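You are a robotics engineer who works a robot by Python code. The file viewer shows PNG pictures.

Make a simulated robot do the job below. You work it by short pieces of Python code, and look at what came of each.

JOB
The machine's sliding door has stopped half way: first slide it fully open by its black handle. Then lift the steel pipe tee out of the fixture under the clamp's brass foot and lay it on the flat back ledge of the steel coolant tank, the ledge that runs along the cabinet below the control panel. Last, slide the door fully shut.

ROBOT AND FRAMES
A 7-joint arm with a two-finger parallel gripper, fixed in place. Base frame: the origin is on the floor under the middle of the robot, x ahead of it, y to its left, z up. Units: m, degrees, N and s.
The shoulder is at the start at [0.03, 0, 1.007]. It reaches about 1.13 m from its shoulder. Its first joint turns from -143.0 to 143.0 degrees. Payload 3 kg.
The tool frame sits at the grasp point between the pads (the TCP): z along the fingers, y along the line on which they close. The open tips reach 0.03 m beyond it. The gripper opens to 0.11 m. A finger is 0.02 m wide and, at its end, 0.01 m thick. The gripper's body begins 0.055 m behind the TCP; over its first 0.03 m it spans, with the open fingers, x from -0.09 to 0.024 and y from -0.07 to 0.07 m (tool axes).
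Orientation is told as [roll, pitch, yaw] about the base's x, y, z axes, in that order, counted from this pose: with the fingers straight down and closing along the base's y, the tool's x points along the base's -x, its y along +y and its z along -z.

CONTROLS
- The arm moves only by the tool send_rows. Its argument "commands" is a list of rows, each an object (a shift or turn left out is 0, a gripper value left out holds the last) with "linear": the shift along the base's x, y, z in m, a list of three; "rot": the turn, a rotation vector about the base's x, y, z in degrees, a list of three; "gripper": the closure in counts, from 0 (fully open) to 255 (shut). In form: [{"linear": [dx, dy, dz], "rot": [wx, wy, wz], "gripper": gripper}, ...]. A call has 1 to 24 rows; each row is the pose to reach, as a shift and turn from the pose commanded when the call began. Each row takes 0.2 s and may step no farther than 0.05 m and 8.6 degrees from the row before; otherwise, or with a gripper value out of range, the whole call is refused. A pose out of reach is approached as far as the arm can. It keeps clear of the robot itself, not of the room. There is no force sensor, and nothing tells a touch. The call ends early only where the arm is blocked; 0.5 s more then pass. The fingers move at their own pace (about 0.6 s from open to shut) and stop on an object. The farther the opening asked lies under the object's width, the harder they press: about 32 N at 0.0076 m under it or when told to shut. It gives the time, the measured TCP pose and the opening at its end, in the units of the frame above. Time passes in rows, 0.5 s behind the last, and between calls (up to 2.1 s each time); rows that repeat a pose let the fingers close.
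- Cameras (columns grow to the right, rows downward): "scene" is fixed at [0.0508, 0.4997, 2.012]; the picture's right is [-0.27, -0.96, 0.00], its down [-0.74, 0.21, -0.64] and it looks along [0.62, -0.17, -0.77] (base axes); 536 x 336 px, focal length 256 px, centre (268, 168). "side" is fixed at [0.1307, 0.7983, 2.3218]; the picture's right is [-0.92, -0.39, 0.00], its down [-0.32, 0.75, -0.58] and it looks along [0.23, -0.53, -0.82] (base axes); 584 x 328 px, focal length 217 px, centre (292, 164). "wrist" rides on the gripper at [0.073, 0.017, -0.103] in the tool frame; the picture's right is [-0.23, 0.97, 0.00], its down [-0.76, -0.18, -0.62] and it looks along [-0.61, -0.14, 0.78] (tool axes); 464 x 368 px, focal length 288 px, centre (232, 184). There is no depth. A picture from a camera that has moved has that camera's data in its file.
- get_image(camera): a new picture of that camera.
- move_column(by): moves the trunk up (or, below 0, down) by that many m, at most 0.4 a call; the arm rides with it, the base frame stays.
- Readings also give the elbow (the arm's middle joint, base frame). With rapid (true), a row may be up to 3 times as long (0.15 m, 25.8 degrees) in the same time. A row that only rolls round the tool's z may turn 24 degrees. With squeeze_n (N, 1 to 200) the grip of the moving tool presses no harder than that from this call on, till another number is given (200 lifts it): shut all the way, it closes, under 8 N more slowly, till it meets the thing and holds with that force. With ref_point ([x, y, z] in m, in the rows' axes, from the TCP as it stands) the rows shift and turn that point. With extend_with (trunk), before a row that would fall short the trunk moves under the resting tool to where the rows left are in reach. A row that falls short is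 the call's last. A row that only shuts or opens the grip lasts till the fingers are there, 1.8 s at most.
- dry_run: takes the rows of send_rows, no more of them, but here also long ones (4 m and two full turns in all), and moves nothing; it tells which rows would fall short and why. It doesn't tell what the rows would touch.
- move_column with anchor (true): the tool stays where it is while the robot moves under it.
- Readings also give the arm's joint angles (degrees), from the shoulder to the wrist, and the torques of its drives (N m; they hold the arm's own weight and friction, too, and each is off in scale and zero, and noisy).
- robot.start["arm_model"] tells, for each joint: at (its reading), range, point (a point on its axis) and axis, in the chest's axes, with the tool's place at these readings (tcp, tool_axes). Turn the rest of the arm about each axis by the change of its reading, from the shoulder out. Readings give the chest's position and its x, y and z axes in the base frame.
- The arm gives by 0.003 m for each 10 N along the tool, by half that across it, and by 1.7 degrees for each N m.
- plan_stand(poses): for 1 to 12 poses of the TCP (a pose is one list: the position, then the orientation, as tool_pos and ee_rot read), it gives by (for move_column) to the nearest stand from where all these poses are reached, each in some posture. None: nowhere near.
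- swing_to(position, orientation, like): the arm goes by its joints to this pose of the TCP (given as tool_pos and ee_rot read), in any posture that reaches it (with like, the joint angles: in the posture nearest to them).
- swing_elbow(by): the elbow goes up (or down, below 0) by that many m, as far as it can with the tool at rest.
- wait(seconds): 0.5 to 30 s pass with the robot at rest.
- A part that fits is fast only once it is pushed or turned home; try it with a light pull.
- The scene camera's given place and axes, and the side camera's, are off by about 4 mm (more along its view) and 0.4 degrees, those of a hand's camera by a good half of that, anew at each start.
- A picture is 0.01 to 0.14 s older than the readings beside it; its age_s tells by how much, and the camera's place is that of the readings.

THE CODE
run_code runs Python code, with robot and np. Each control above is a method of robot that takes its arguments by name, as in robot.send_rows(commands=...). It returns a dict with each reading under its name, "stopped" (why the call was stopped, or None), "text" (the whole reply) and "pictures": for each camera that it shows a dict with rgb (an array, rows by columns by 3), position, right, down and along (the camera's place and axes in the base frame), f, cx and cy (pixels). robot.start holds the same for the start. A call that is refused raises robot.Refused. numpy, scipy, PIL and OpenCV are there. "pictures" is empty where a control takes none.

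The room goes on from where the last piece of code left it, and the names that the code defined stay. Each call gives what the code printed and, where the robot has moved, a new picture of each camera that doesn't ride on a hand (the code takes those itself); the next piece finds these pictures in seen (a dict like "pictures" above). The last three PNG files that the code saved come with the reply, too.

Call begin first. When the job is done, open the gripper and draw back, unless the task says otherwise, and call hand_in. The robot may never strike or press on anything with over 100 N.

Request:
begin()

```text
The code runs in /workdir/runs/start0.
t: 0.0
tool_pos: [0.3694, -0.0463, 1.4273]
ee_rot: [-0.1, 0.0, 0.0]
gripper_width: 0.1101
joint angles: [19.9, -0.5, -5.1, 15.8, 11.5, 39.2, -14.7]
joint torques: [0.57, -9.04, 2.48, -5.93, -0.03, -0.32, -0.03]
elbow: [0.1396, 0.014, 1.6302]
trunk travel left (down, up): [-0.385, 0.105]
chest position: [-0.0003, -0.0001, 1.0936]
chest axes: [[1.0, 0.0, -0.0003], [0.0, 1.0, 0.0], [0.0003, 0.0, 1.0]]
at 0 s; pictures: scene, side
```

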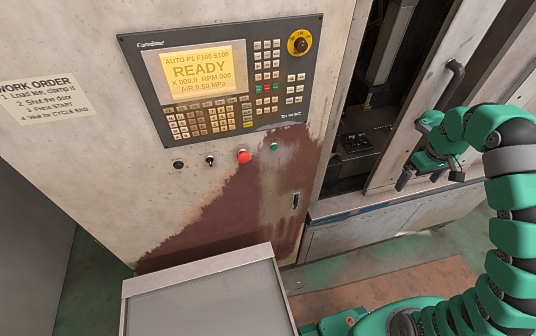

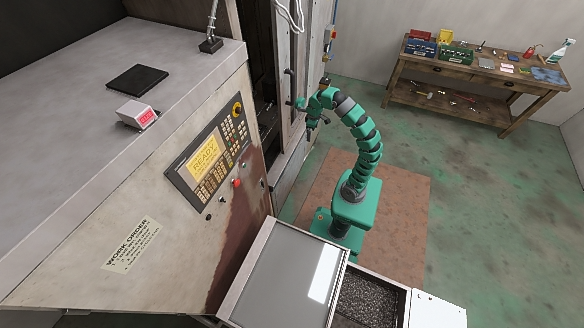

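```python
from PIL import Image
import json
print(robot.start.keys())
print(robot.start['arm_model'])
def save(p,name,s=2,crop=None):
    im=Image.fromarray(np.asarray(p['rgb']).astype(np.uint8))
    if crop: im=im.crop(crop)
    im=im.resize((int(im.width*s),int(im.height*s)),Image.LANCZOS); im.save(name)
w=robot.get_image(camera='wrist')
print(w.keys(), w['pictures'].keys())
W=w['pictures']['wrist']
print({k:v for k,v in W.items() if k!='rgb'})
save(W,'w.png',2)
save(robot.start['pictures']['scene'],'sc.png',3)
save(robot.start['pictures']['side'],'si.png',3)
```

```text
dict_keys(['stopped', 'text', 't', 'tool_pos', 'ee_rot', 'gripper_width', 'joint angles', 'joint torques', 'elbow', 'trunk travel left (down, up)', 'chest position', 'chest axes', 'pictures', 'arm_model'])
{'at': [19.86, -0.5, -5.09, 15.83, 11.49, 39.24, -14.74], 'range': [[-141.0, 141.0], [-24.0, 37.0], [-36.0, 36.0], [-17.0, 37.0], [-164.0, 164.0], [-39.0, 39.0], [-172.0, 172.0]], 'point': [[0.0297, 0.0, -0.0865], [0.0279, 0.0006, 0.1424], [0.0265, 0.0079, 0.286], [0.1393, 0.0143, 0.536], [0.2009, -0.0019, 0.5695], [0.3673, -0.0456, 0.5288], [0.3673, -0.0456, 0.4688]], 'axis': [[0.0003, 0.0, -1.0], [1.019, 2.8216, 0.0003], [1.8805, -0.6791, 0.0524], [1.3547, 3.6969, -0.7057], [0.8561, -0.2249, 0.4653], [0.7623, 2.9015, -0.0001], [0.0001, -0.0001, -1.0]], 'slides': [False, False, False, False, False, False, False], 'tcp': [0.3673, -0.0456, 0.3338], 'tool_axes': [[-1.0, -0.0003, -0.0001], [-0.0003, 1.0, -0.0001], [0.0001, -0.0001, -1.0]]}
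dict_keys(['stopped', 'text', 'taken', 'pictures']) dict_keys(['wrist'])
{'position': array([ 0.2973, -0.0276,  1.531 ]), 'right': array([0.2255, 0.9742, 0.001 ]), 'down': array([ 0.7619, -0.177 ,  0.623 ]), 'along': array([ 0.6071, -0.1397, -0.7822]), 'f': 287.6, 'cx': 232.0, 'cy': 184.0, 'age_s': 0.016}
at 0 s; pictures: w.png, sc.png, si.png
```

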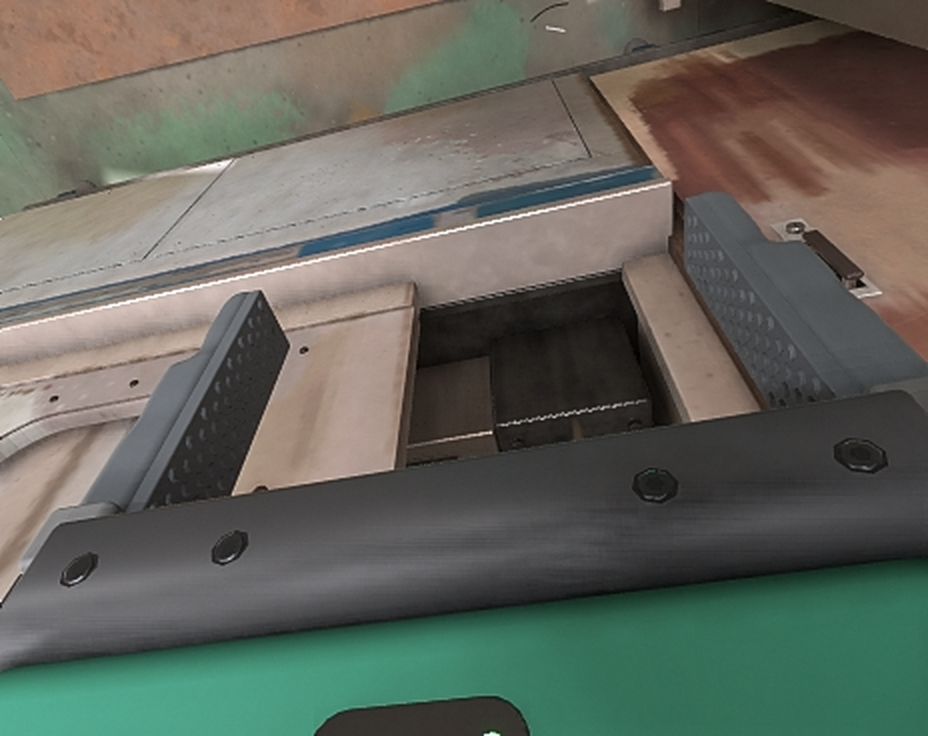

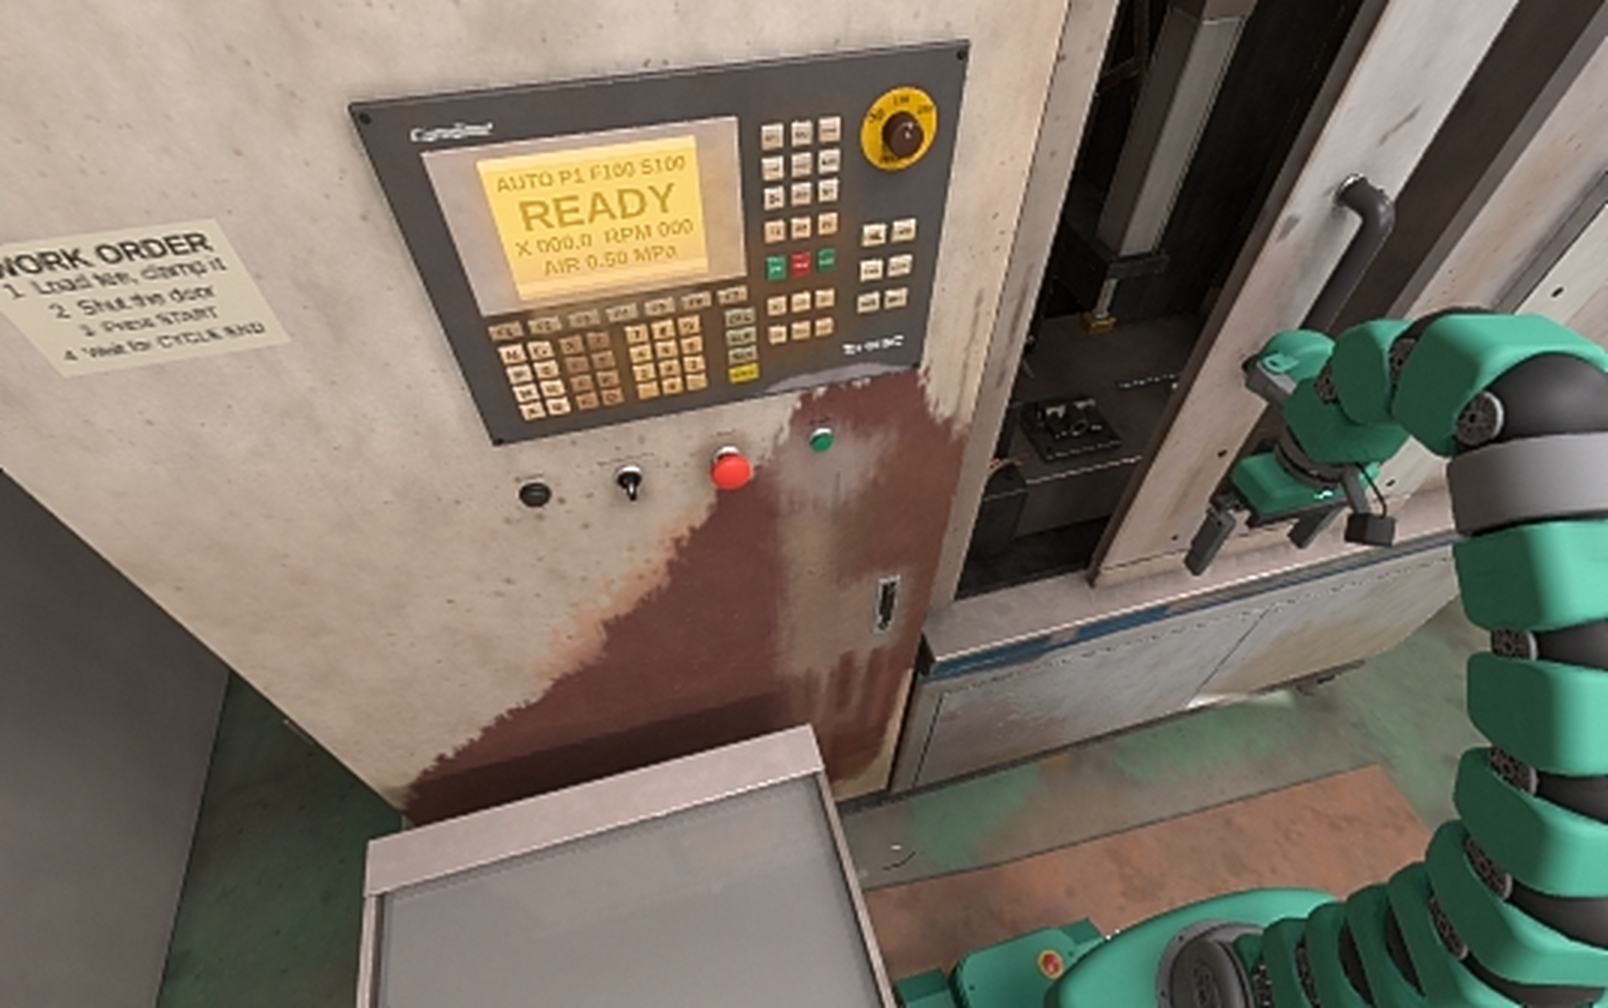

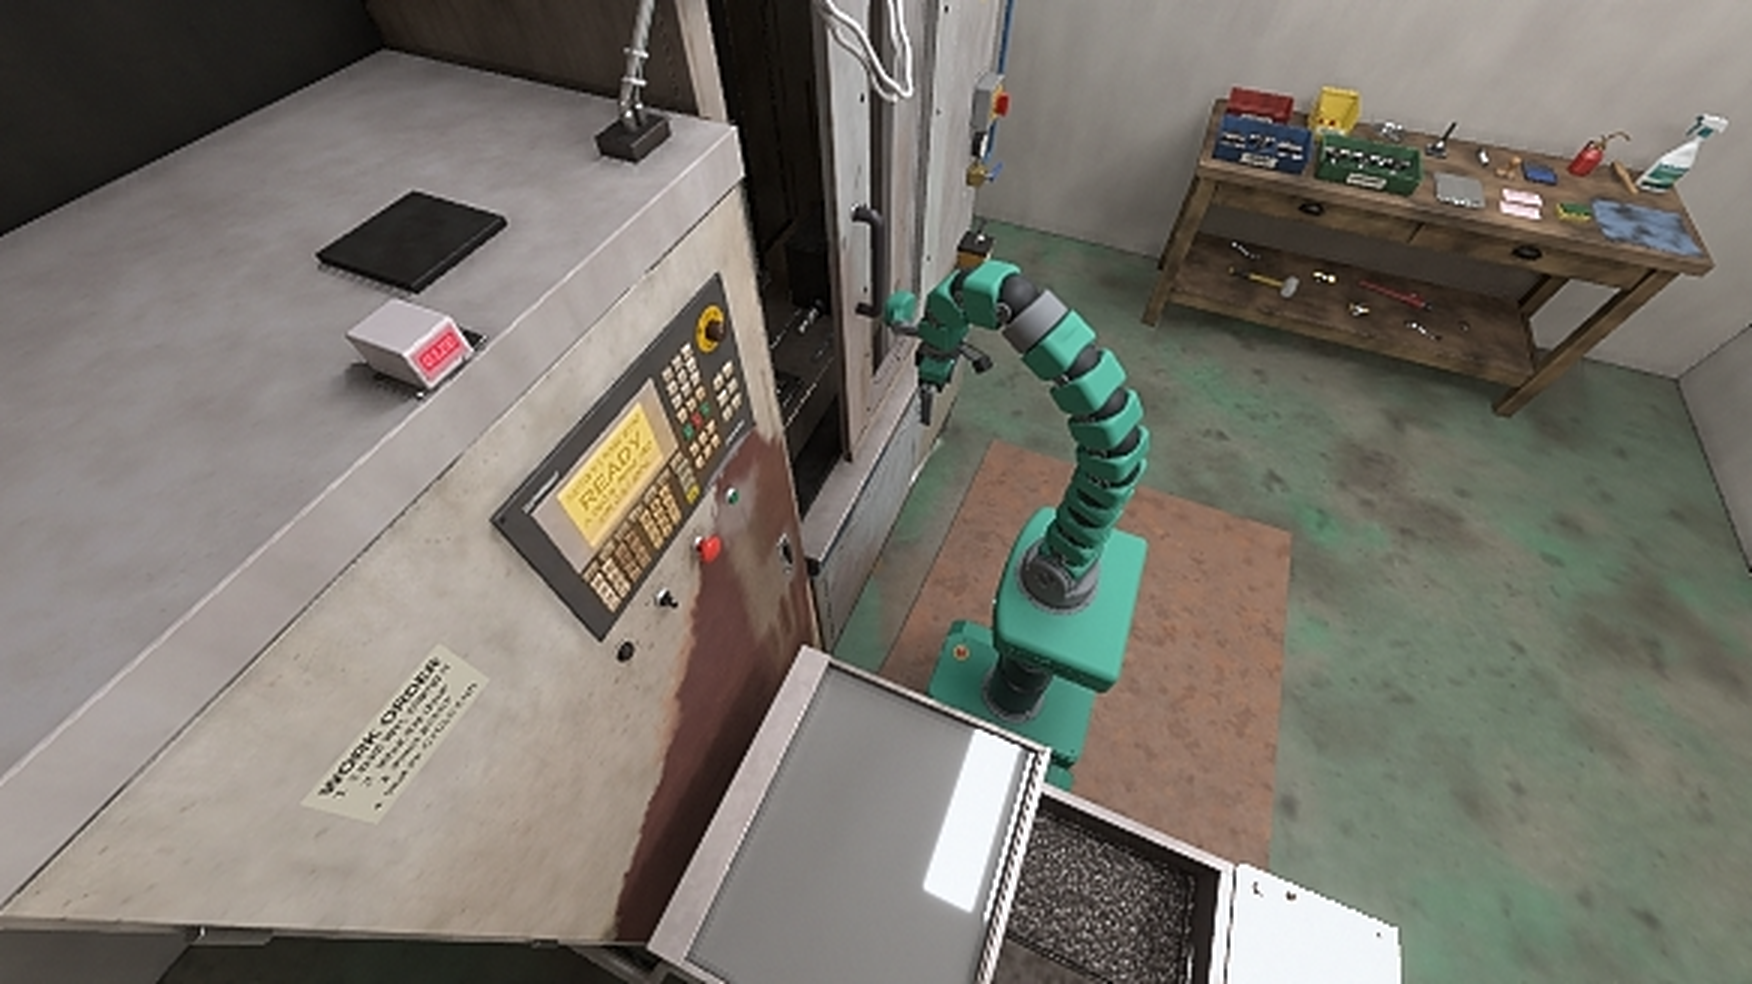

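```python
from scipy.spatial.transform import Rotation as Rot
S0=robot.start['pictures']['scene']; D0=robot.start['pictures']['side']
def ray(p,u,v):
    d=np.array(p['along'])+np.array(p['right'])*(u-p['cx'])/p['f']+np.array(p['down'])*(v-p['cy'])/p['f']
    return np.array(p['position']),d/np.linalg.norm(d)
def tri(*obs):
    A=np.zeros((3,3));b=np.zeros(3);rs=[]
    for p,u,v in obs:
        o,d=ray(p,u,v);M=np.eye(3)-np.outer(d,d);A+=M;b+=M@o;rs.append((o,M))
    x=np.linalg.solve(A,b)
    return x.round(4),[round(float(np.linalg.norm(M@(x-o))),4) for o,M in rs]
def proj(p,X):
    d=np.array(X)-p['position'];z=d@p['along']
    return np.array([p['cx']+p['f']*(d@p['right'])/z,p['cy']+p['f']*(d@p['down'])/z])
def onplane(p,u,v,ax,val):
    o,d=ray(p,u,v);return (o+d*(val-o[ax])/d[ax]).round(4)
for k in ('position','right','down','along','f'): print(k,S0[k],D0[k])
for n,a,b in [('htop',(1352,187),(860,212)),('ledge br',(812,726),(806,647)),('ledge fr',(822,769),(831,659)),('ledge bl',(369,843),(648,945)),('door bl',(1092,582),(848,460)),('estop',(731,470),(709,548)),('green',(821,439),(732,496)),('panel tr',(968,40),(720,273)),('panel tl',(350,103),(492,519)),('panel bl',(494,444),(601,641)),('knob',(903,135),(714,328)),('latch',(886,603),(786,553))]:
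    print(n,tri((S0,a[0]/3,a[1]/3),(D0,b[0]/3,b[1]/3)))
print('door bl', tri((S0,1092/3,582/3),(W,415/2,285/2)))
save(S0,'sc.png',8,(320,60,440,200))
save(D0,'si.png',8,(240,30,350,170))
```

```text
position [0.0508 0.4997 2.012 ] [0.1307 0.7983 2.3218]
right [-0.2725 -0.9622  0.    ] [-0.9201 -0.3916  0.    ]
down [-0.7383  0.2091 -0.6412] [-0.3195  0.7507 -0.5783]
along [ 0.6169 -0.1747 -0.7674] [ 0.2265 -0.5321 -0.8158]
f 256.0 216.6
htop (array([ 0.5984, -0.2185,  1.6356]), [0.0045, 0.0045])
ledge br (array([0.4761, 0.3677, 1.0006]), [0.0001, 0.0001])
ledge fr (array([0.4152, 0.3714, 1.0011]), [0.0006, 0.0006])
ledge bl (array([0.4774, 0.9378, 1.0144]), [0.0038, 0.0038])
door bl (array([ 0.6292, -0.178 ,  0.9226]), [0.0044, 0.0044])
estop (array([0.5712, 0.4276, 1.4441]), [0.0013, 0.0013])
green (array([0.5882, 0.3282, 1.4445]), [0.0017, 0.0017])
panel tr (array([0.5891, 0.228 , 1.8087]), [0.0005, 0.0005])
panel tl (array([0.593 , 0.6332, 1.8097]), [0.0009, 0.0009])
panel bl (array([0.5886, 0.6346, 1.5208]), [0.0005, 0.0005])
knob (array([0.5866, 0.2697, 1.7509]), [0.0023, 0.0023])
latch (array([0.585 , 0.2268, 1.095 ]), [0.0033, 0.0033])
door bl (array([ 0.616 , -0.1596,  0.9457]), [0.0018, 0.0018])
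at 0 s; pictures: sc.png, si.png
```

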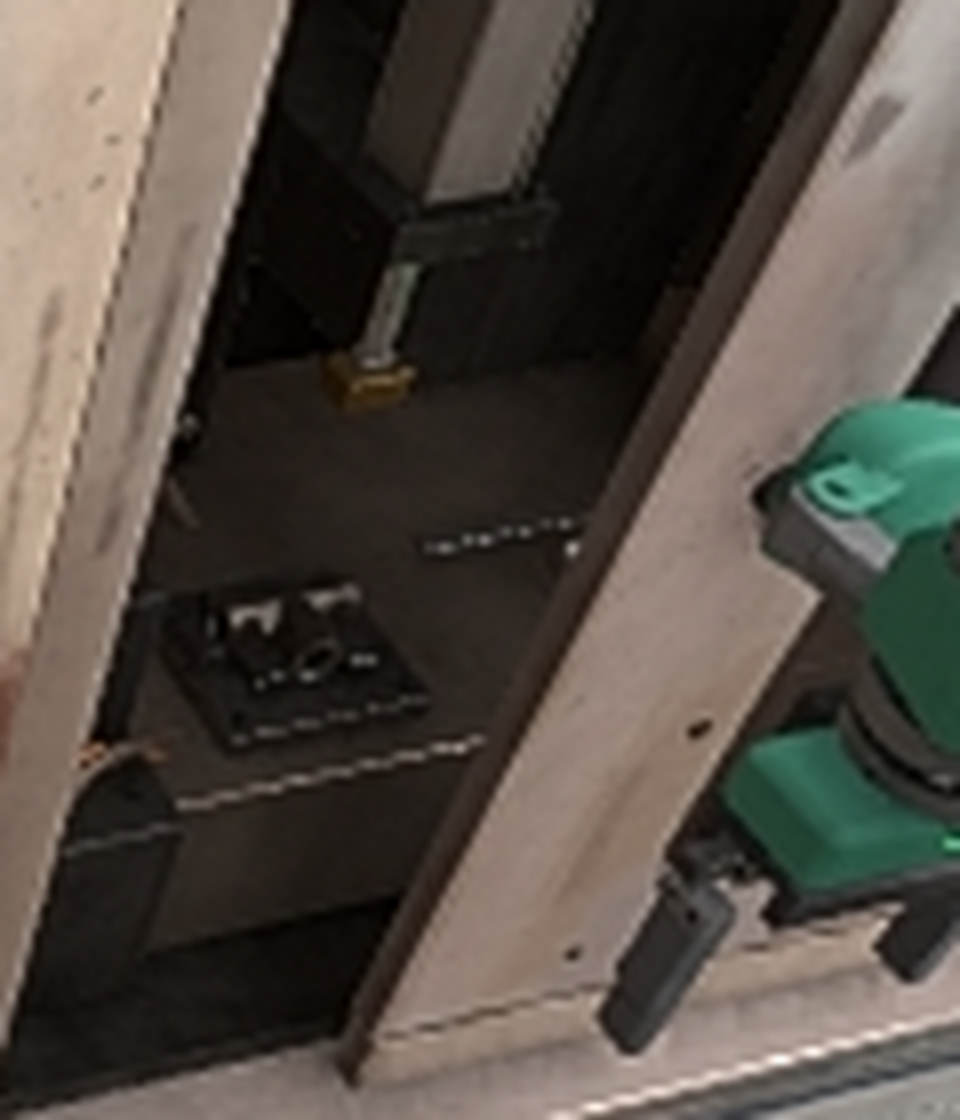

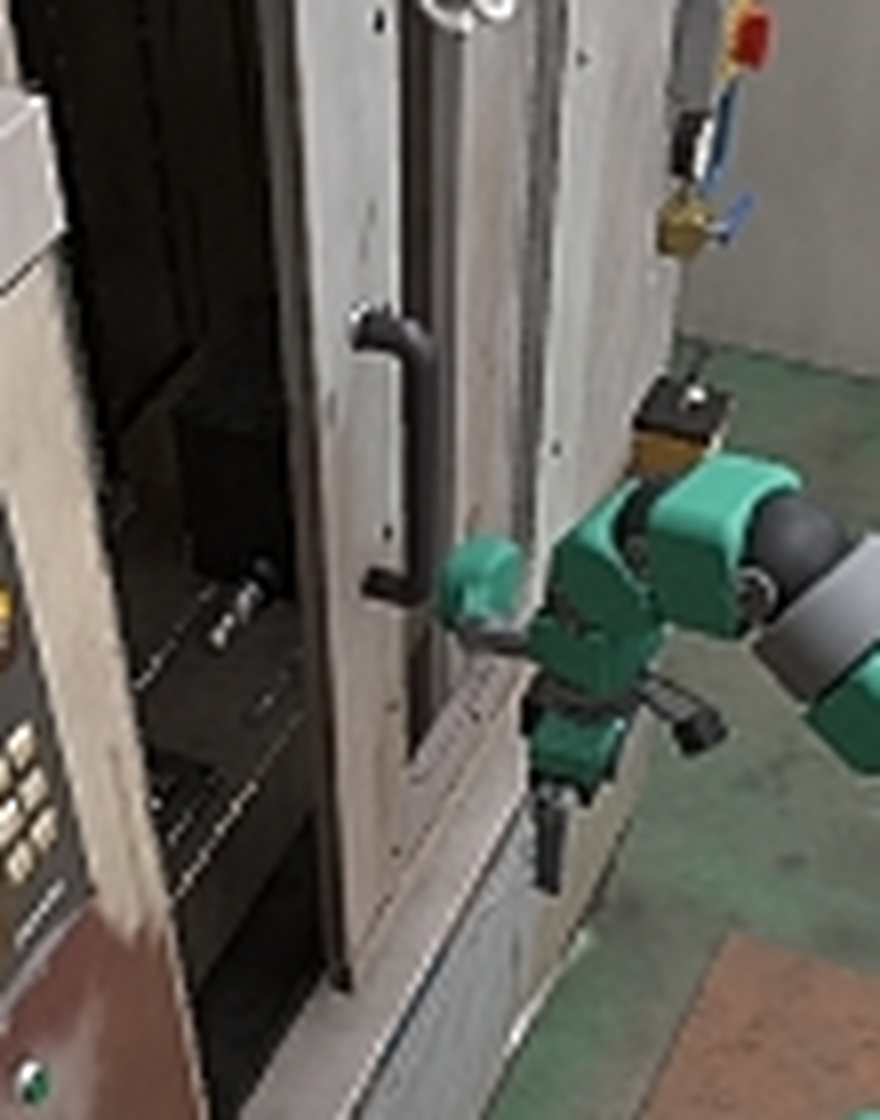

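```python
R0=np.array([[-1,0,0],[0,1,0],[0,0,-1.]])
def Rof(rpy): return Rot.from_euler('xyz',rpy,degrees=True).as_matrix()@R0
def rpyof(R): return Rot.from_matrix(R@R0.T).as_euler('xyz',degrees=True)
def Rax(z,x):
    z=np.array(z,float);z/=np.linalg.norm(z);x=np.array(x,float);x-=z*(x@z);x/=np.linalg.norm(x)
    return np.column_stack([x,np.cross(z,x),z])
cur={'p':np.array(robot.start['tool_pos']),'R':Rof(robot.start['ee_rot']),'last':robot.start}
def show(r):
    print('t',r.get('t'),'pos',r['tool_pos'],'rot',r['ee_rot'],'w',r['gripper_width'],'stopped',r['stopped'])
    print('  q',r['joint angles'],'tq',r['joint torques'],'elbow',r['elbow'],'trunk',r['trunk travel left (down, up)'])
def sync(r):
    cur['p']=np.array(r['tool_pos']);cur['R']=Rof(r['ee_rot']);cur['last']=r
def mkrows(p,R,step=0.03,rstep=6,n=None):
    dp=np.array(p)-cur['p'];rv=Rot.from_matrix(R@cur['R'].T).as_rotvec(degrees=True)
    if n is None: n=max(1,int(np.ceil(max(np.linalg.norm(dp)/step,np.linalg.norm(rv)/rstep))))
    return [{'linear':list(map(float,dp*(i+1)/n)),'rot':list(map(float,rv*(i+1)/n))} for i in range(n)]
def dry(p,R,n=12):
    r=robot.dry_run(commands=mkrows(p,R,n=n));print(r['text']);return r
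def go(p=None,R=None,step=0.03,rstep=6,g=None,quiet=False,**kw):
    p=cur['p'].copy() if p is None else np.array(p,float); R=cur['R'].copy() if R is None else R
    while True:
        rows=mkrows(p,R,step,rstep); part=rows[:24]
        if g is not None:
            for x in part:x['gripper']=g
        r=robot.send_rows(commands=part,**kw)
        cur['p']=cur['p']+np.array(part[-1]['linear']);cur['R']=Rot.from_rotvec(part[-1]['rot'],degrees=True).as_matrix()@cur['R'];cur['last']=r
        err=np.linalg.norm(np.array(r['tool_pos'])-cur['p'])
        if r['stopped'] or err>0.015:
            print('!!',r['text']);sync(r);return r
        if len(rows)<=24:break
    if not quiet:show(r)
    return r
def wrist(name=None,s=2,rot=False):
    p=robot.get_image(camera='wrist')['pictures']['wrist']
    if name: save(p,name,s)
    return p
Rf=Rof([0,-90,0]);print(Rf.round(2))
dry([0.37,-0.1,1.5],Rf)
dry([0.37,-0.1,1.5],Rof([0,-60,0]))
dry([0.55,-0.22,1.5],Rf)
dry([0.55,-0.52,1.5],Rf)
print(tri((S0,320+320/8,60+660/8),(D0,240+150/8,30+770/8)))
```

```text
[[-0.  0.  1.]
 [ 0.  1.  0.]
 [-1.  0. -0.]]
every row is in reach
every row is in reach
every row is in reach
every row is in reach
(array([ 0.8836, -0.268 ,  1.0362]), [0.0138, 0.0138])
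at 0 s; pictures: scene, side
```

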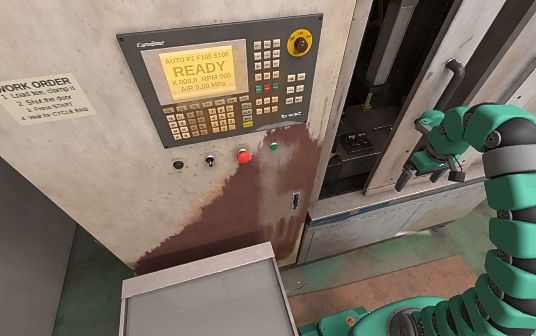

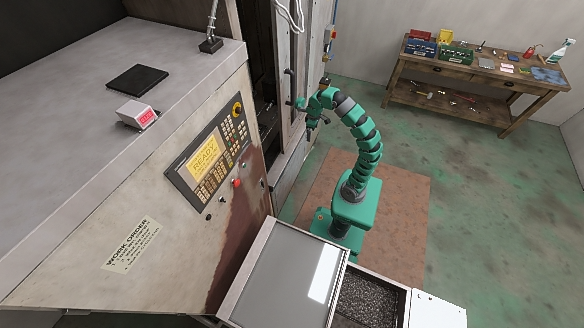

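```python
r=go([0.40,-0.06,1.43],Rof([0,-40,0]))
W1=wrist('w.png')
print({k:v for k,v in W1.items() if k!='rgb'})
```

```text
t 2.5 pos [0.3978, -0.0595, 1.4303] rot [-0.2, -39.8, 0.2] w 0.1101 stopped None
  q [17.0, -7.7, 0.2, 26.0, 12.0, 20.3, -19.5] tq [0.17, -5.74, 0.63, -7.44, 0.4, -0.74, -0.07] elbow [0.0153, -0.0002, 1.6081] trunk [-0.385, 0.105]
{'position': array([ 0.2776, -0.0418,  1.4618]), 'right': array([0.1715, 0.9747, 0.1432]), 'down': array([ 0.184 , -0.1745,  0.9673]), 'along': array([ 0.9678, -0.1395, -0.2092]), 'f': 287.6, 'cx': 232.0, 'cy': 184.0, 'age_s': 0.037}
at 2 s; pictures: scene, side, w.png
```

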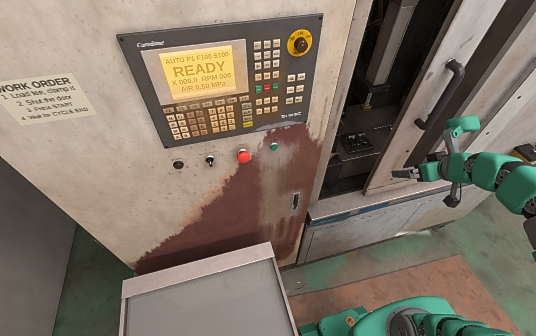

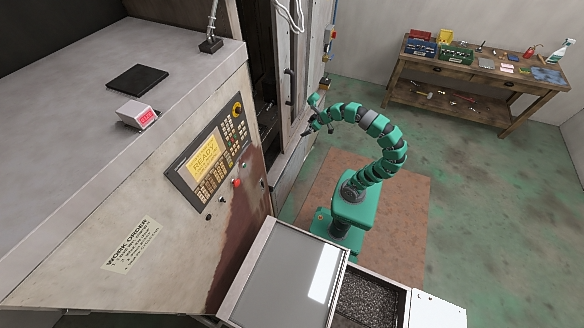

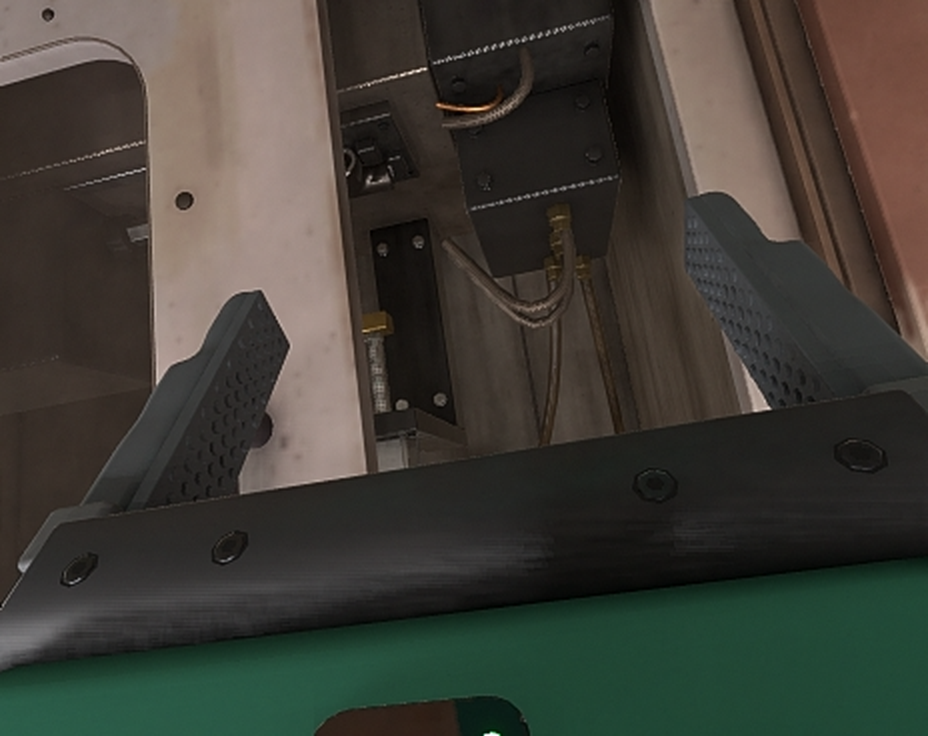

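```python
S1=seen['scene'];D1=seen['side']
save(S1,'sc.png',6,(380,40,536,230))
save(D1,'si.png',8,(270,50,400,170))
print('foot',tri((S0,320+372/8,60+385/8),(W1,374/2,322/2)))
print('tee branch',tri((S0,320+320/8,60+660/8),(W1,345/2,162/2)))
print('handle bottom mount',tri((S1,419,122),(D1,240+372/8,30+582/8)))
r=go([0.42,-0.20,1.48],Rof([0,-75,0]))
W2=wrist('w.png')
```

```text
foot (array([ 0.8859, -0.2244,  1.259 ]), [0.0001, 0.0001])
tee branch (array([ 0.8378, -0.2204,  1.0807]), [0.003, 0.003])
handle bottom mount (array([ 0.6199, -0.2558,  1.3828]), [0.0021, 0.0021])
t 4.3 pos [0.4188, -0.2004, 1.4822] rot [0.1, -74.7, -0.1] w 0.1101 stopped None
  q [34.7, -7.7, 23.7, 29.0, -4.8, 8.4, -39.5] tq [0.78, -6.91, -2.42, -6.08, 0.61, -0.84, -0.04] elbow [-0.0402, -0.1469, 1.535] trunk [-0.385, 0.105]
at 4 s; pictures: scene, side, sc.png, si.png, w.png
```

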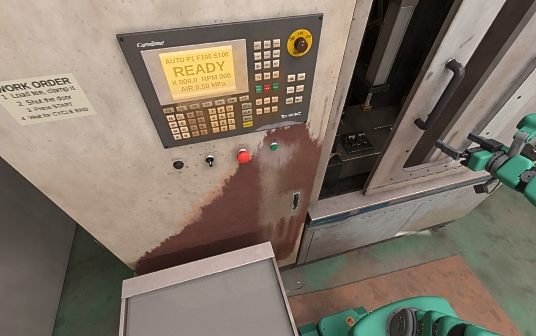

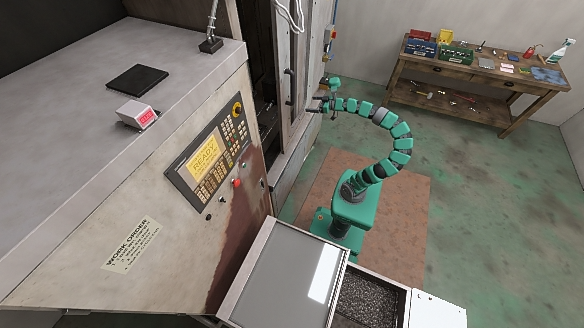

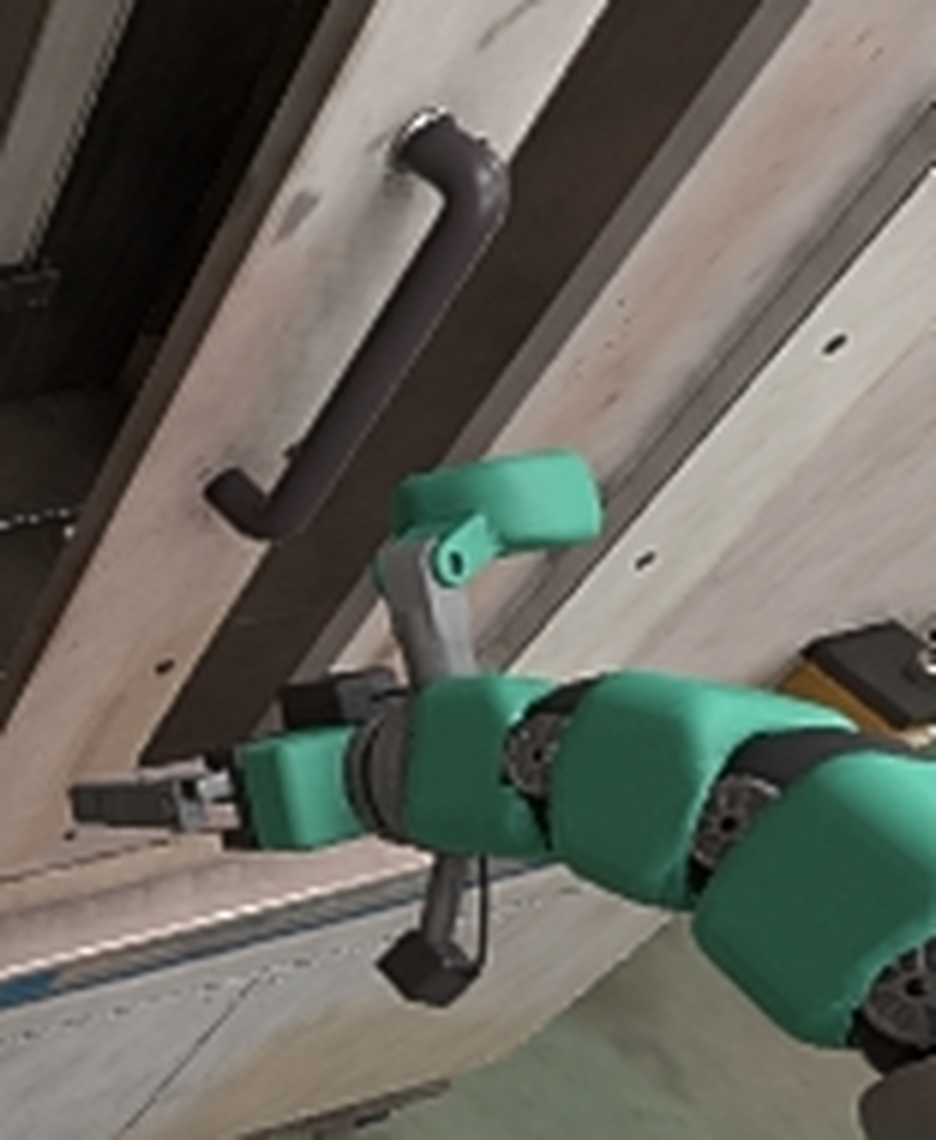

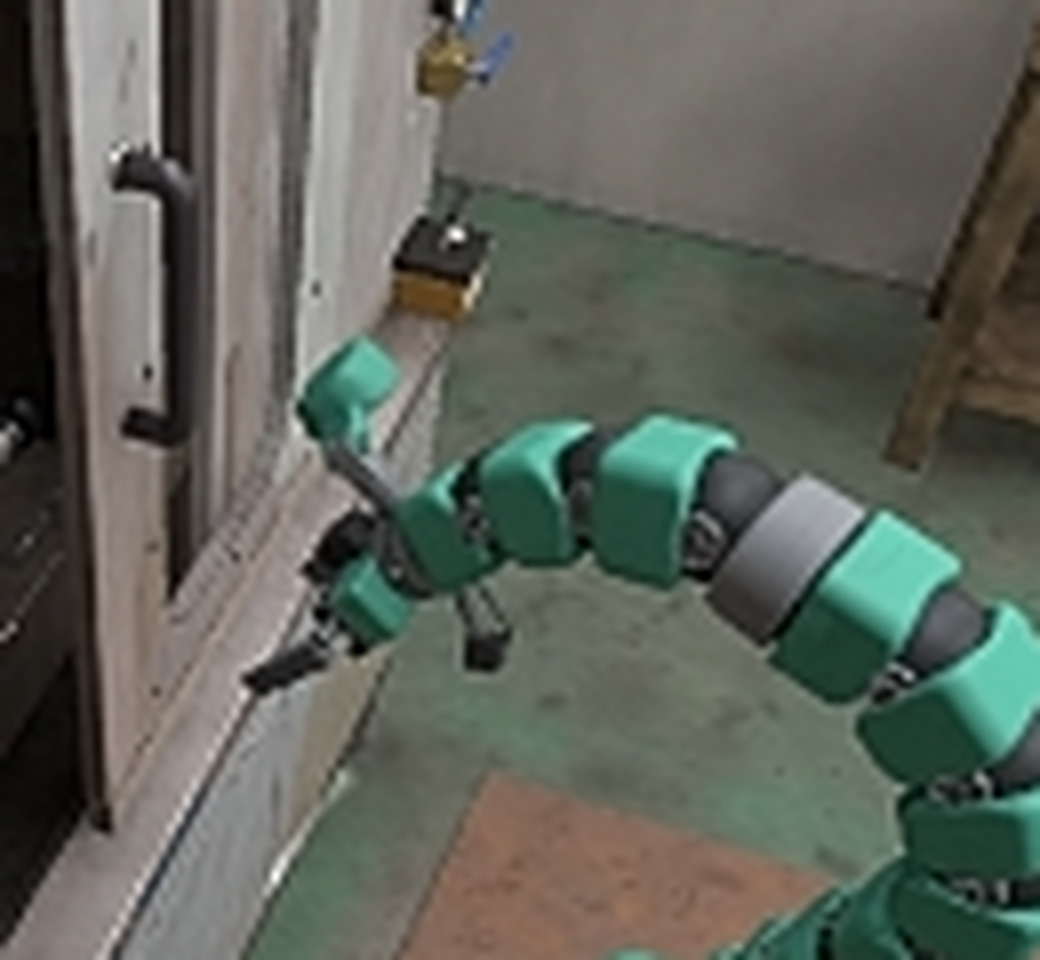

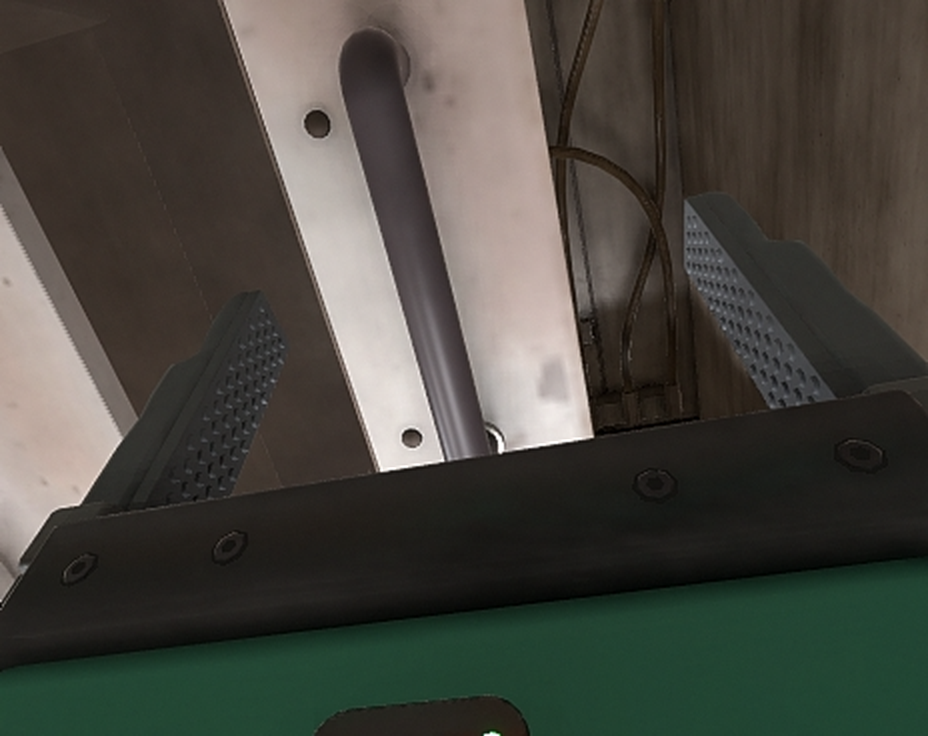

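```python
def vline(*obs):
    A=[];b=[]
    for p,u,v in obs:
        o,d=ray(p,u,v);n=np.array([-d[1],d[0]]);n/=np.linalg.norm(n);A.append(n);b.append(n@o[:2])
    A=np.array(A);b=np.array(b);x=np.linalg.lstsq(A,b,rcond=None)[0];return x.round(4),(A@x-b).round(4)
print(vline((W2,384/2,140/2),(W2,456/2,420/2),(S1,380+440/6,40+270/6),(S1,380+320/6,40+470/6),(D1,270+180/8,50+230/8),(D1,270+177/8,50+390/8)))
print('bot mount',tri((W2,378/2,65/2),(S1,380+222/6,40+488/6),(D1,270+132/8,50+422/8)))
print('top mount',tri((W2,483/2,445/2),(S1,380+420/6,40+140/6),(D1,270+122/8,50+168/8)))
print('screw',tri((W2,317/2,124/2),(S1,380+294/6,40+452/6),(D1,270+148/8,50+372/8)))
print('door edge',onplane(W2,545/2,120/2,0,0.615),onplane(W2,593/2,430/2,0,0.615))
print('bar edges',onplane(W2,353/2,150/2,0,0.56),onplane(W2,418/2,140/2,0,0.56))
print('cam2',tri((S1,380+500/6,40+495/6),(D1,270+355/8,50+385/8)), )
print('wristcam',tri((S1,380+428/6,40+968/6),(D1,270+485/8,50+648/8)),W1['position'] )
```

```text
(array([ 0.5674, -0.2357]), array([-0.0006, -0.0002,  0.0005,  0.0026, -0.0002, -0.0023]))
bot mount (array([ 0.6112, -0.2355,  1.4   ]), [0.0024, 0.0052, 0.0029])
top mount (array([ 0.6133, -0.2335,  1.6219]), [0.0023, 0.002, 0.004])
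screw (array([ 0.6124, -0.2749,  1.4192]), [0.0007, 0.0044, 0.0037])
door edge [ 0.615  -0.1628  1.4434] [ 0.615  -0.1632  1.6232]
bar edges [ 0.56   -0.2477  1.4359] [ 0.56   -0.2196  1.4381]
cam2 (array([ 0.3858, -0.0903,  1.608 ]), [0.003, 0.003])
wristcam (array([ 0.2615, -0.0434,  1.4631]), [0.0025, 0.0025]) [ 0.2776 -0.0418  1.4618]
at 4 s; pictures: none, as the robot has not moved
```

```python
print('jamb',onplane(W,625/2,265/2,0,0.615),onplane(W1,690/2,190/2,0,0.615),onplane(S0,955/3,598/3,0,0.615))
print('right panel screws',tri((S1,380+834/6,40+345/6),(D1,240+580/8,30+58/8)),tri((S1,380+644/6,40+560/6),(D1,270+316/8,50+289/8)))
print('orange box',tri((S1,380+850/6,40+650/6),(D1,270+440/8,50+250/8)))
r=go([0.49,-0.2357,1.49],Rof([0,-90,0]),g=70)
W3=wrist('w.png')
print(proj(W3,[0.567,-0.2357,1.49])*2,proj(W3,[0.567,-0.2357,1.55])*2)
```

```text
jamb [0.615  0.0704 0.9992] [0.615  0.0608 1.3058] [0.615  0.0961 1.0029]
right panel screws (array([ 0.5977, -0.6617,  1.53  ]), [0.0926, 0.0926]) (array([ 0.6154, -0.7067,  1.2185]), [0.005, 0.005])
orange box (array([ 0.5508, -0.9418,  1.1252]), [0.0161, 0.0161])
t 5.4 pos [0.4867, -0.236, 1.4907] rot [-1.1, -89.8, 1.5] w 0.0801 stopped None
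  q [27.9, -5.1, 33.1, 28.8, -12.2, 2.3, -49.8] tq [0.46, -8.49, -3.17, -5.92, 0.11, -0.52, -0.1] elbow [0.0116, -0.2197, 1.4741] trunk [-0.385, 0.105]
[462.1572787  200.49507298] [497.20189269 343.90962863]
at 5 s; pictures: scene, side, w.png
```

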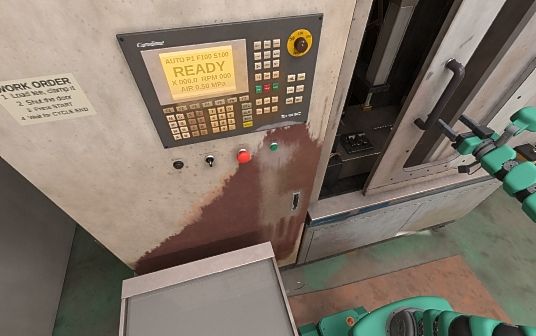

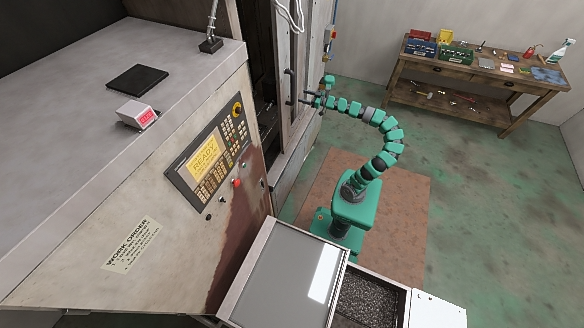

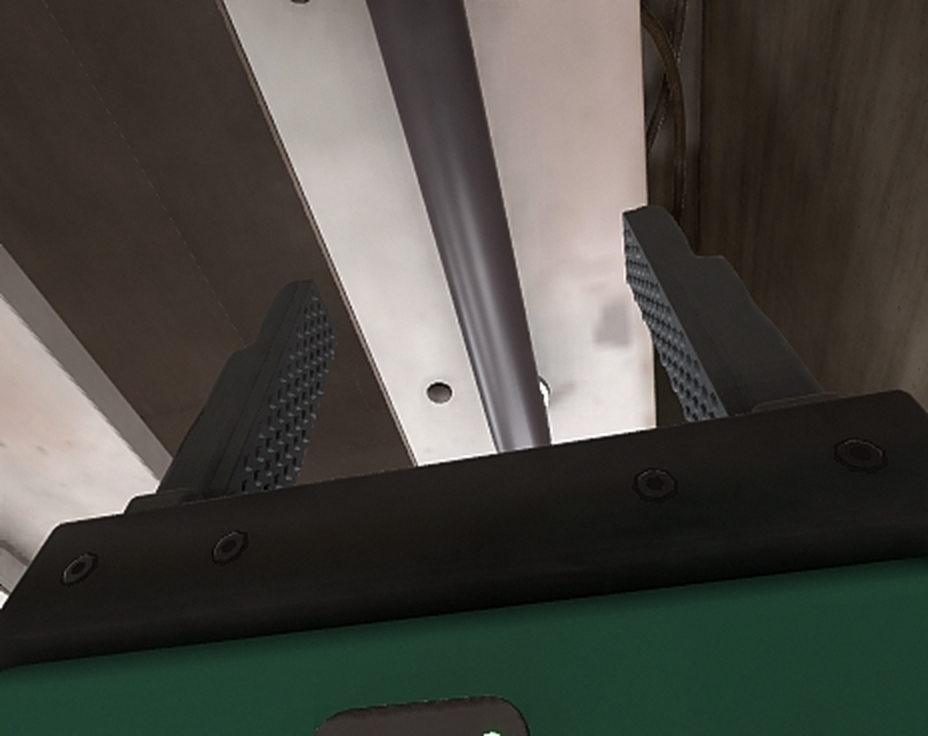

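```python
r=go([0.566,-0.2357,1.49],step=0.015)
r=robot.send_rows(commands=[{'gripper':255}]);show(r)
W4=wrist('w.png')
dry([0.566,-0.56,1.49],cur['R'],n=16)
```

```text
t 7.1 pos [0.5649, -0.2348, 1.4904] rot [20.3, -89.8, -20.1] w 0.0801 stopped None
  q [13.6, -2.7, 30.7, 25.9, -11.6, 0.9, -48.8] tq [0.44, -10.58, -5.04, -4.31, -0.04, -0.56, -0.1] elbow [0.0878, -0.2306, 1.4818] trunk [-0.385, 0.105]
t 7.8 pos [0.5665, -0.2369, 1.4897] rot [25.3, -89.9, -25.0] w 0.0268 stopped None
  q [13.5, -2.7, 30.8, 25.8, -11.7, 0.9, -48.9] tq [-2.29, -12.95, -5.79, 5.54, 0.12, 2.27, -0.08] elbow [0.0878, -0.2332, 1.4822] trunk [-0.385, 0.105]
every row is in reach
at 8 s; pictures: scene, side, w.png
```

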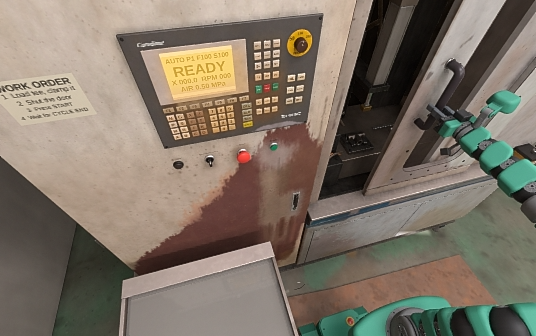

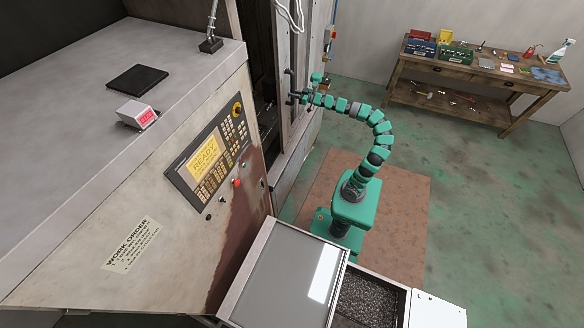

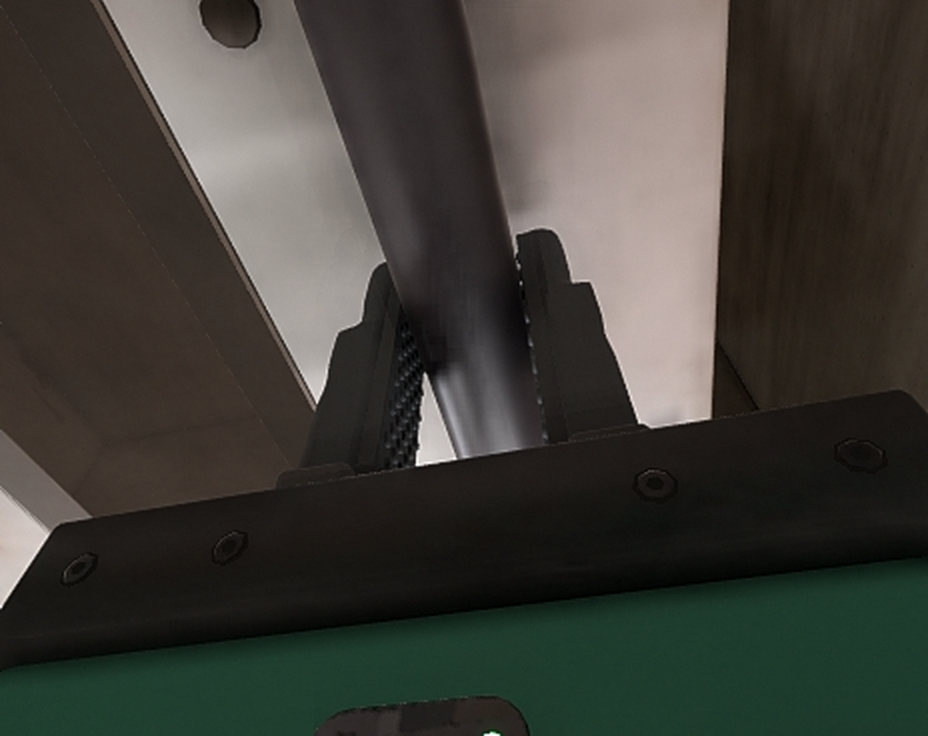

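```python
def slide(dy,n,step=0.01,lim=0.006):
    for i in range(n):
        r=go(cur['p']+[0,dy,0],step=step,quiet=True)
        e=np.array(r['tool_pos'])-cur['p']
        er=Rot.from_matrix(Rof(r['ee_rot'])@cur['R'].T).as_rotvec(degrees=True)
        print(np.round(cur['p'][1],4),r['tool_pos'],e.round(4),er.round(1),r['gripper_width'],r['joint torques'],r['joint angles'])
        if abs(e[1])>lim or r['stopped']: print('lag');break
    return r
r=slide(-0.01,2)
r=slide(-0.02,4)
```

```text
-0.2457 [0.5665, -0.2369, 1.4897] [ 0.0005  0.0088 -0.0003] [0.  0.2 0.6] 0.0267 [12.23, -5.08, -3.07, -41.97, -0.33, -12.11, -0.21] [13.3, -2.7, 31.2, 25.6, -12.0, 1.2, -49.2]
lag
-0.2657 [0.5654, -0.2585, 1.4893] [-0.0006  0.0072 -0.0007] [0.  0.3 0.7] 0.0267 [9.32, -5.91, -3.98, -27.29, -0.35, -6.91, -0.21] [11.9, -2.6, 32.6, 24.3, -13.5, 2.7, -50.8]
lag
at 9 s; pictures: scene, side
```

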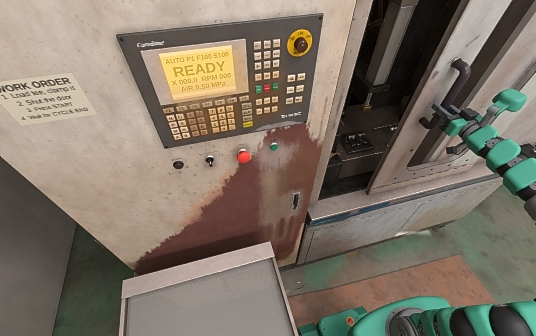

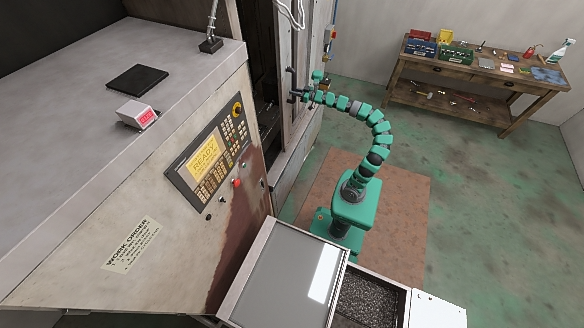

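```python
r=slide(-0.02,5,lim=0.011)
```

```text
-0.2857 [0.5671, -0.2775, 1.4886] [ 0.0011  0.0082 -0.0014] [-0.   0.4  0.8] 0.0267 [8.86, 1.22, -3.45, -28.35, -0.62, -7.32, -0.25] [10.2, -2.5, 33.9, 23.0, -14.7, 3.9, -52.4]
-0.3057 [0.567, -0.2991, 1.4886] [ 0.001   0.0066 -0.0014] [-0.   0.4  0.8] 0.0267 [10.3, -5.83, -5.78, -34.18, -0.29, -11.33, -0.09] [9.4, -2.1, 34.2, 21.7, -9.2, 5.1, -58.6]
-0.3257 [0.5664, -0.3176, 1.489] [ 0.0004  0.0081 -0.001 ] [-0.   0.4  1.1] 0.0267 [11.47, -7.58, -5.39, -38.79, -0.28, -12.25, -0.19] [8.6, -1.8, 34.5, 20.5, -5.7, 6.3, -63.0]
-0.3457 [0.5671, -0.3368, 1.4887] [ 0.0011  0.0089 -0.0013] [-0.   0.4  1.1] 0.0267 [11.38, -13.01, -5.5, -41.35, 0.07, -14.67, -0.21] [8.3, -1.1, 34.5, 19.3, -0.4, 7.6, -68.3]
-0.3657 [0.5658, -0.3588, 1.4891] [-0.0002  0.0069 -0.0009] [-0.   0.4  1. ] 0.0267 [10.78, -14.22, -4.65, -41.07, 0.49, -14.19, -0.26] [10.2, 0.1, 32.8, 18.3, 10.0, 9.1, -75.0]
at 14 s; pictures: scene, side
```

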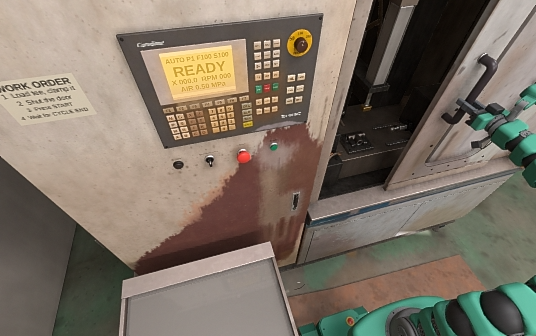

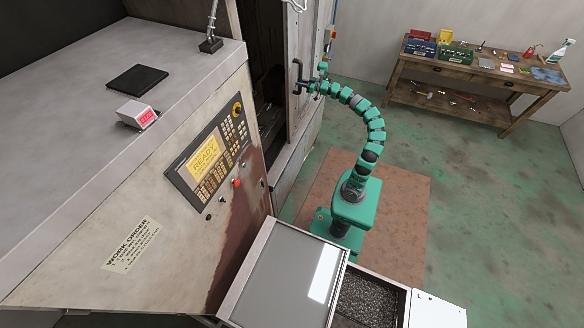

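```python
r=slide(-0.01,12,lim=0.0115)
W5=wrist('w.png')
```

```text
-0.3757 [0.567, -0.3677, 1.4902] [0.001  0.008  0.0002] [-0.   0.4  1. ] 0.0267 [10.51, -15.64, -4.56, -39.26, 0.84, -14.05, -0.2] [11.6, 0.9, 31.9, 18.0, 15.3, 9.8, -78.3]
-0.3857 [0.5661, -0.3784, 1.4895] [ 0.0001  0.0073 -0.0005] [-0.   0.4  1.1] 0.0267 [8.83, -14.86, -5.26, -35.39, 1.21, -13.19, -0.15] [13.0, 1.7, 30.9, 17.4, 20.1, 10.8, -80.6]
-0.3957 [0.5659, -0.3871, 1.4883] [-0.0001  0.0086 -0.0017] [-0.1  0.4  1.2] 0.0267 [10.52, -16.91, -5.44, -44.09, 1.49, -16.71, -0.18] [12.5, 2.0, 31.0, 16.7, 20.2, 11.4, -80.5]
-0.4057 [0.5659, -0.3971, 1.488] [-0.0001  0.0086 -0.002 ] [-0.1  0.4  1. ] 0.0267 [10.56, -13.95, -5.21, -37.71, 1.35, -14.76, -0.04] [12.0, 2.4, 31.0, 16.0, 20.4, 12.2, -80.5]
-0.4157 [0.5671, -0.4043, 1.4888] [ 0.0011  0.0114 -0.0012] [-0.1  0.4  1. ] 0.0267 [11.07, -10.64, -3.4, -37.69, 1.0, -15.76, -0.12] [11.4, 2.8, 31.1, 15.2, 20.7, 12.9, -80.5]
-0.4257 [0.5664, -0.417, 1.4891] [ 0.0004  0.0087 -0.0009] [-0.1  0.4  1.2] 0.0267 [9.74, -13.34, -4.03, -35.04, 1.25, -14.47, -0.15] [10.7, 3.3, 31.2, 14.2, 21.1, 13.8, -80.2]
-0.4357 [0.5651, -0.4258, 1.4899] [-0.0009  0.0099 -0.0001] [-0.1  0.4  1.3] 0.0267 [11.85, -5.56, -0.92, -37.45, 0.7, -17.35, -0.21] [10.0, 3.8, 31.2, 13.4, 21.5, 14.6, -80.1]
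-0.4457 [0.5659, -0.4359, 1.4889] [-0.0001  0.0098 -0.0011] [-0.1  0.5  1.1] 0.0267 [12.0, -18.37, -3.78, -42.14, 1.68, -17.41, -0.2] [9.3, 4.3, 31.3, 12.3, 22.1, 15.6, -79.8]
-0.4557 [0.565, -0.4475, 1.4888] [-0.001   0.0082 -0.0012] [-0.1  0.4  1.2] 0.0267 [12.28, -16.47, -4.06, -44.45, 1.91, -18.8, -0.18] [7.4, 4.6, 32.4, 11.4, 21.2, 16.2, -80.6]
-0.4657 [0.5666, -0.4545, 1.4892] [ 0.0006  0.0112 -0.0008] [-0.1  0.4  1.3] 0.0267 [14.17, -10.01, -0.83, -45.76, 1.11, -20.05, -0.3] [5.8, 4.8, 33.5, 10.6, 20.7, 16.8, -81.5]
!! t: 23.7
tool_pos: [0.567, -0.4567, 1.4883]
ee_rot: [-7.5, -89.7, 9.1]
gripper_width: 0.0267
joint angles: [4.4, 4.7, 34.5, 10.4, 19.4, 17.0, -82.4]
joint torques: [3.75, -5.99, -7.27, -14.21, 1.13, -7.13, -0.34]
elbow: [0.1542, -0.3044, 1.4651]
joints allow a turn about the tool's z of: [270.0, -90.0]
trunk travel left (down, up): [-0.413, 0.077]
chest position: [0.0009, 0.0001, 1.1221]
chest axes: [[1.0, 0.0001, 0.0001], [-0.0001, 1.0, -0.0006], [-0.0001, 0.0006, 1.0]]
stopped in row 2: the arm was blocked; the commanded pose is now the measured one
-0.4567 [0.567, -0.4567, 1.4883] [0. 0. 0.] [0. 0. 0.] 0.0267 [3.75, -5.99, -7.27, -14.21, 1.13, -7.13, -0.34] [4.4, 4.7, 34.5, 10.4, 19.4, 17.0, -82.4]
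lag
at 24 s; pictures: scene, side, w.png
```

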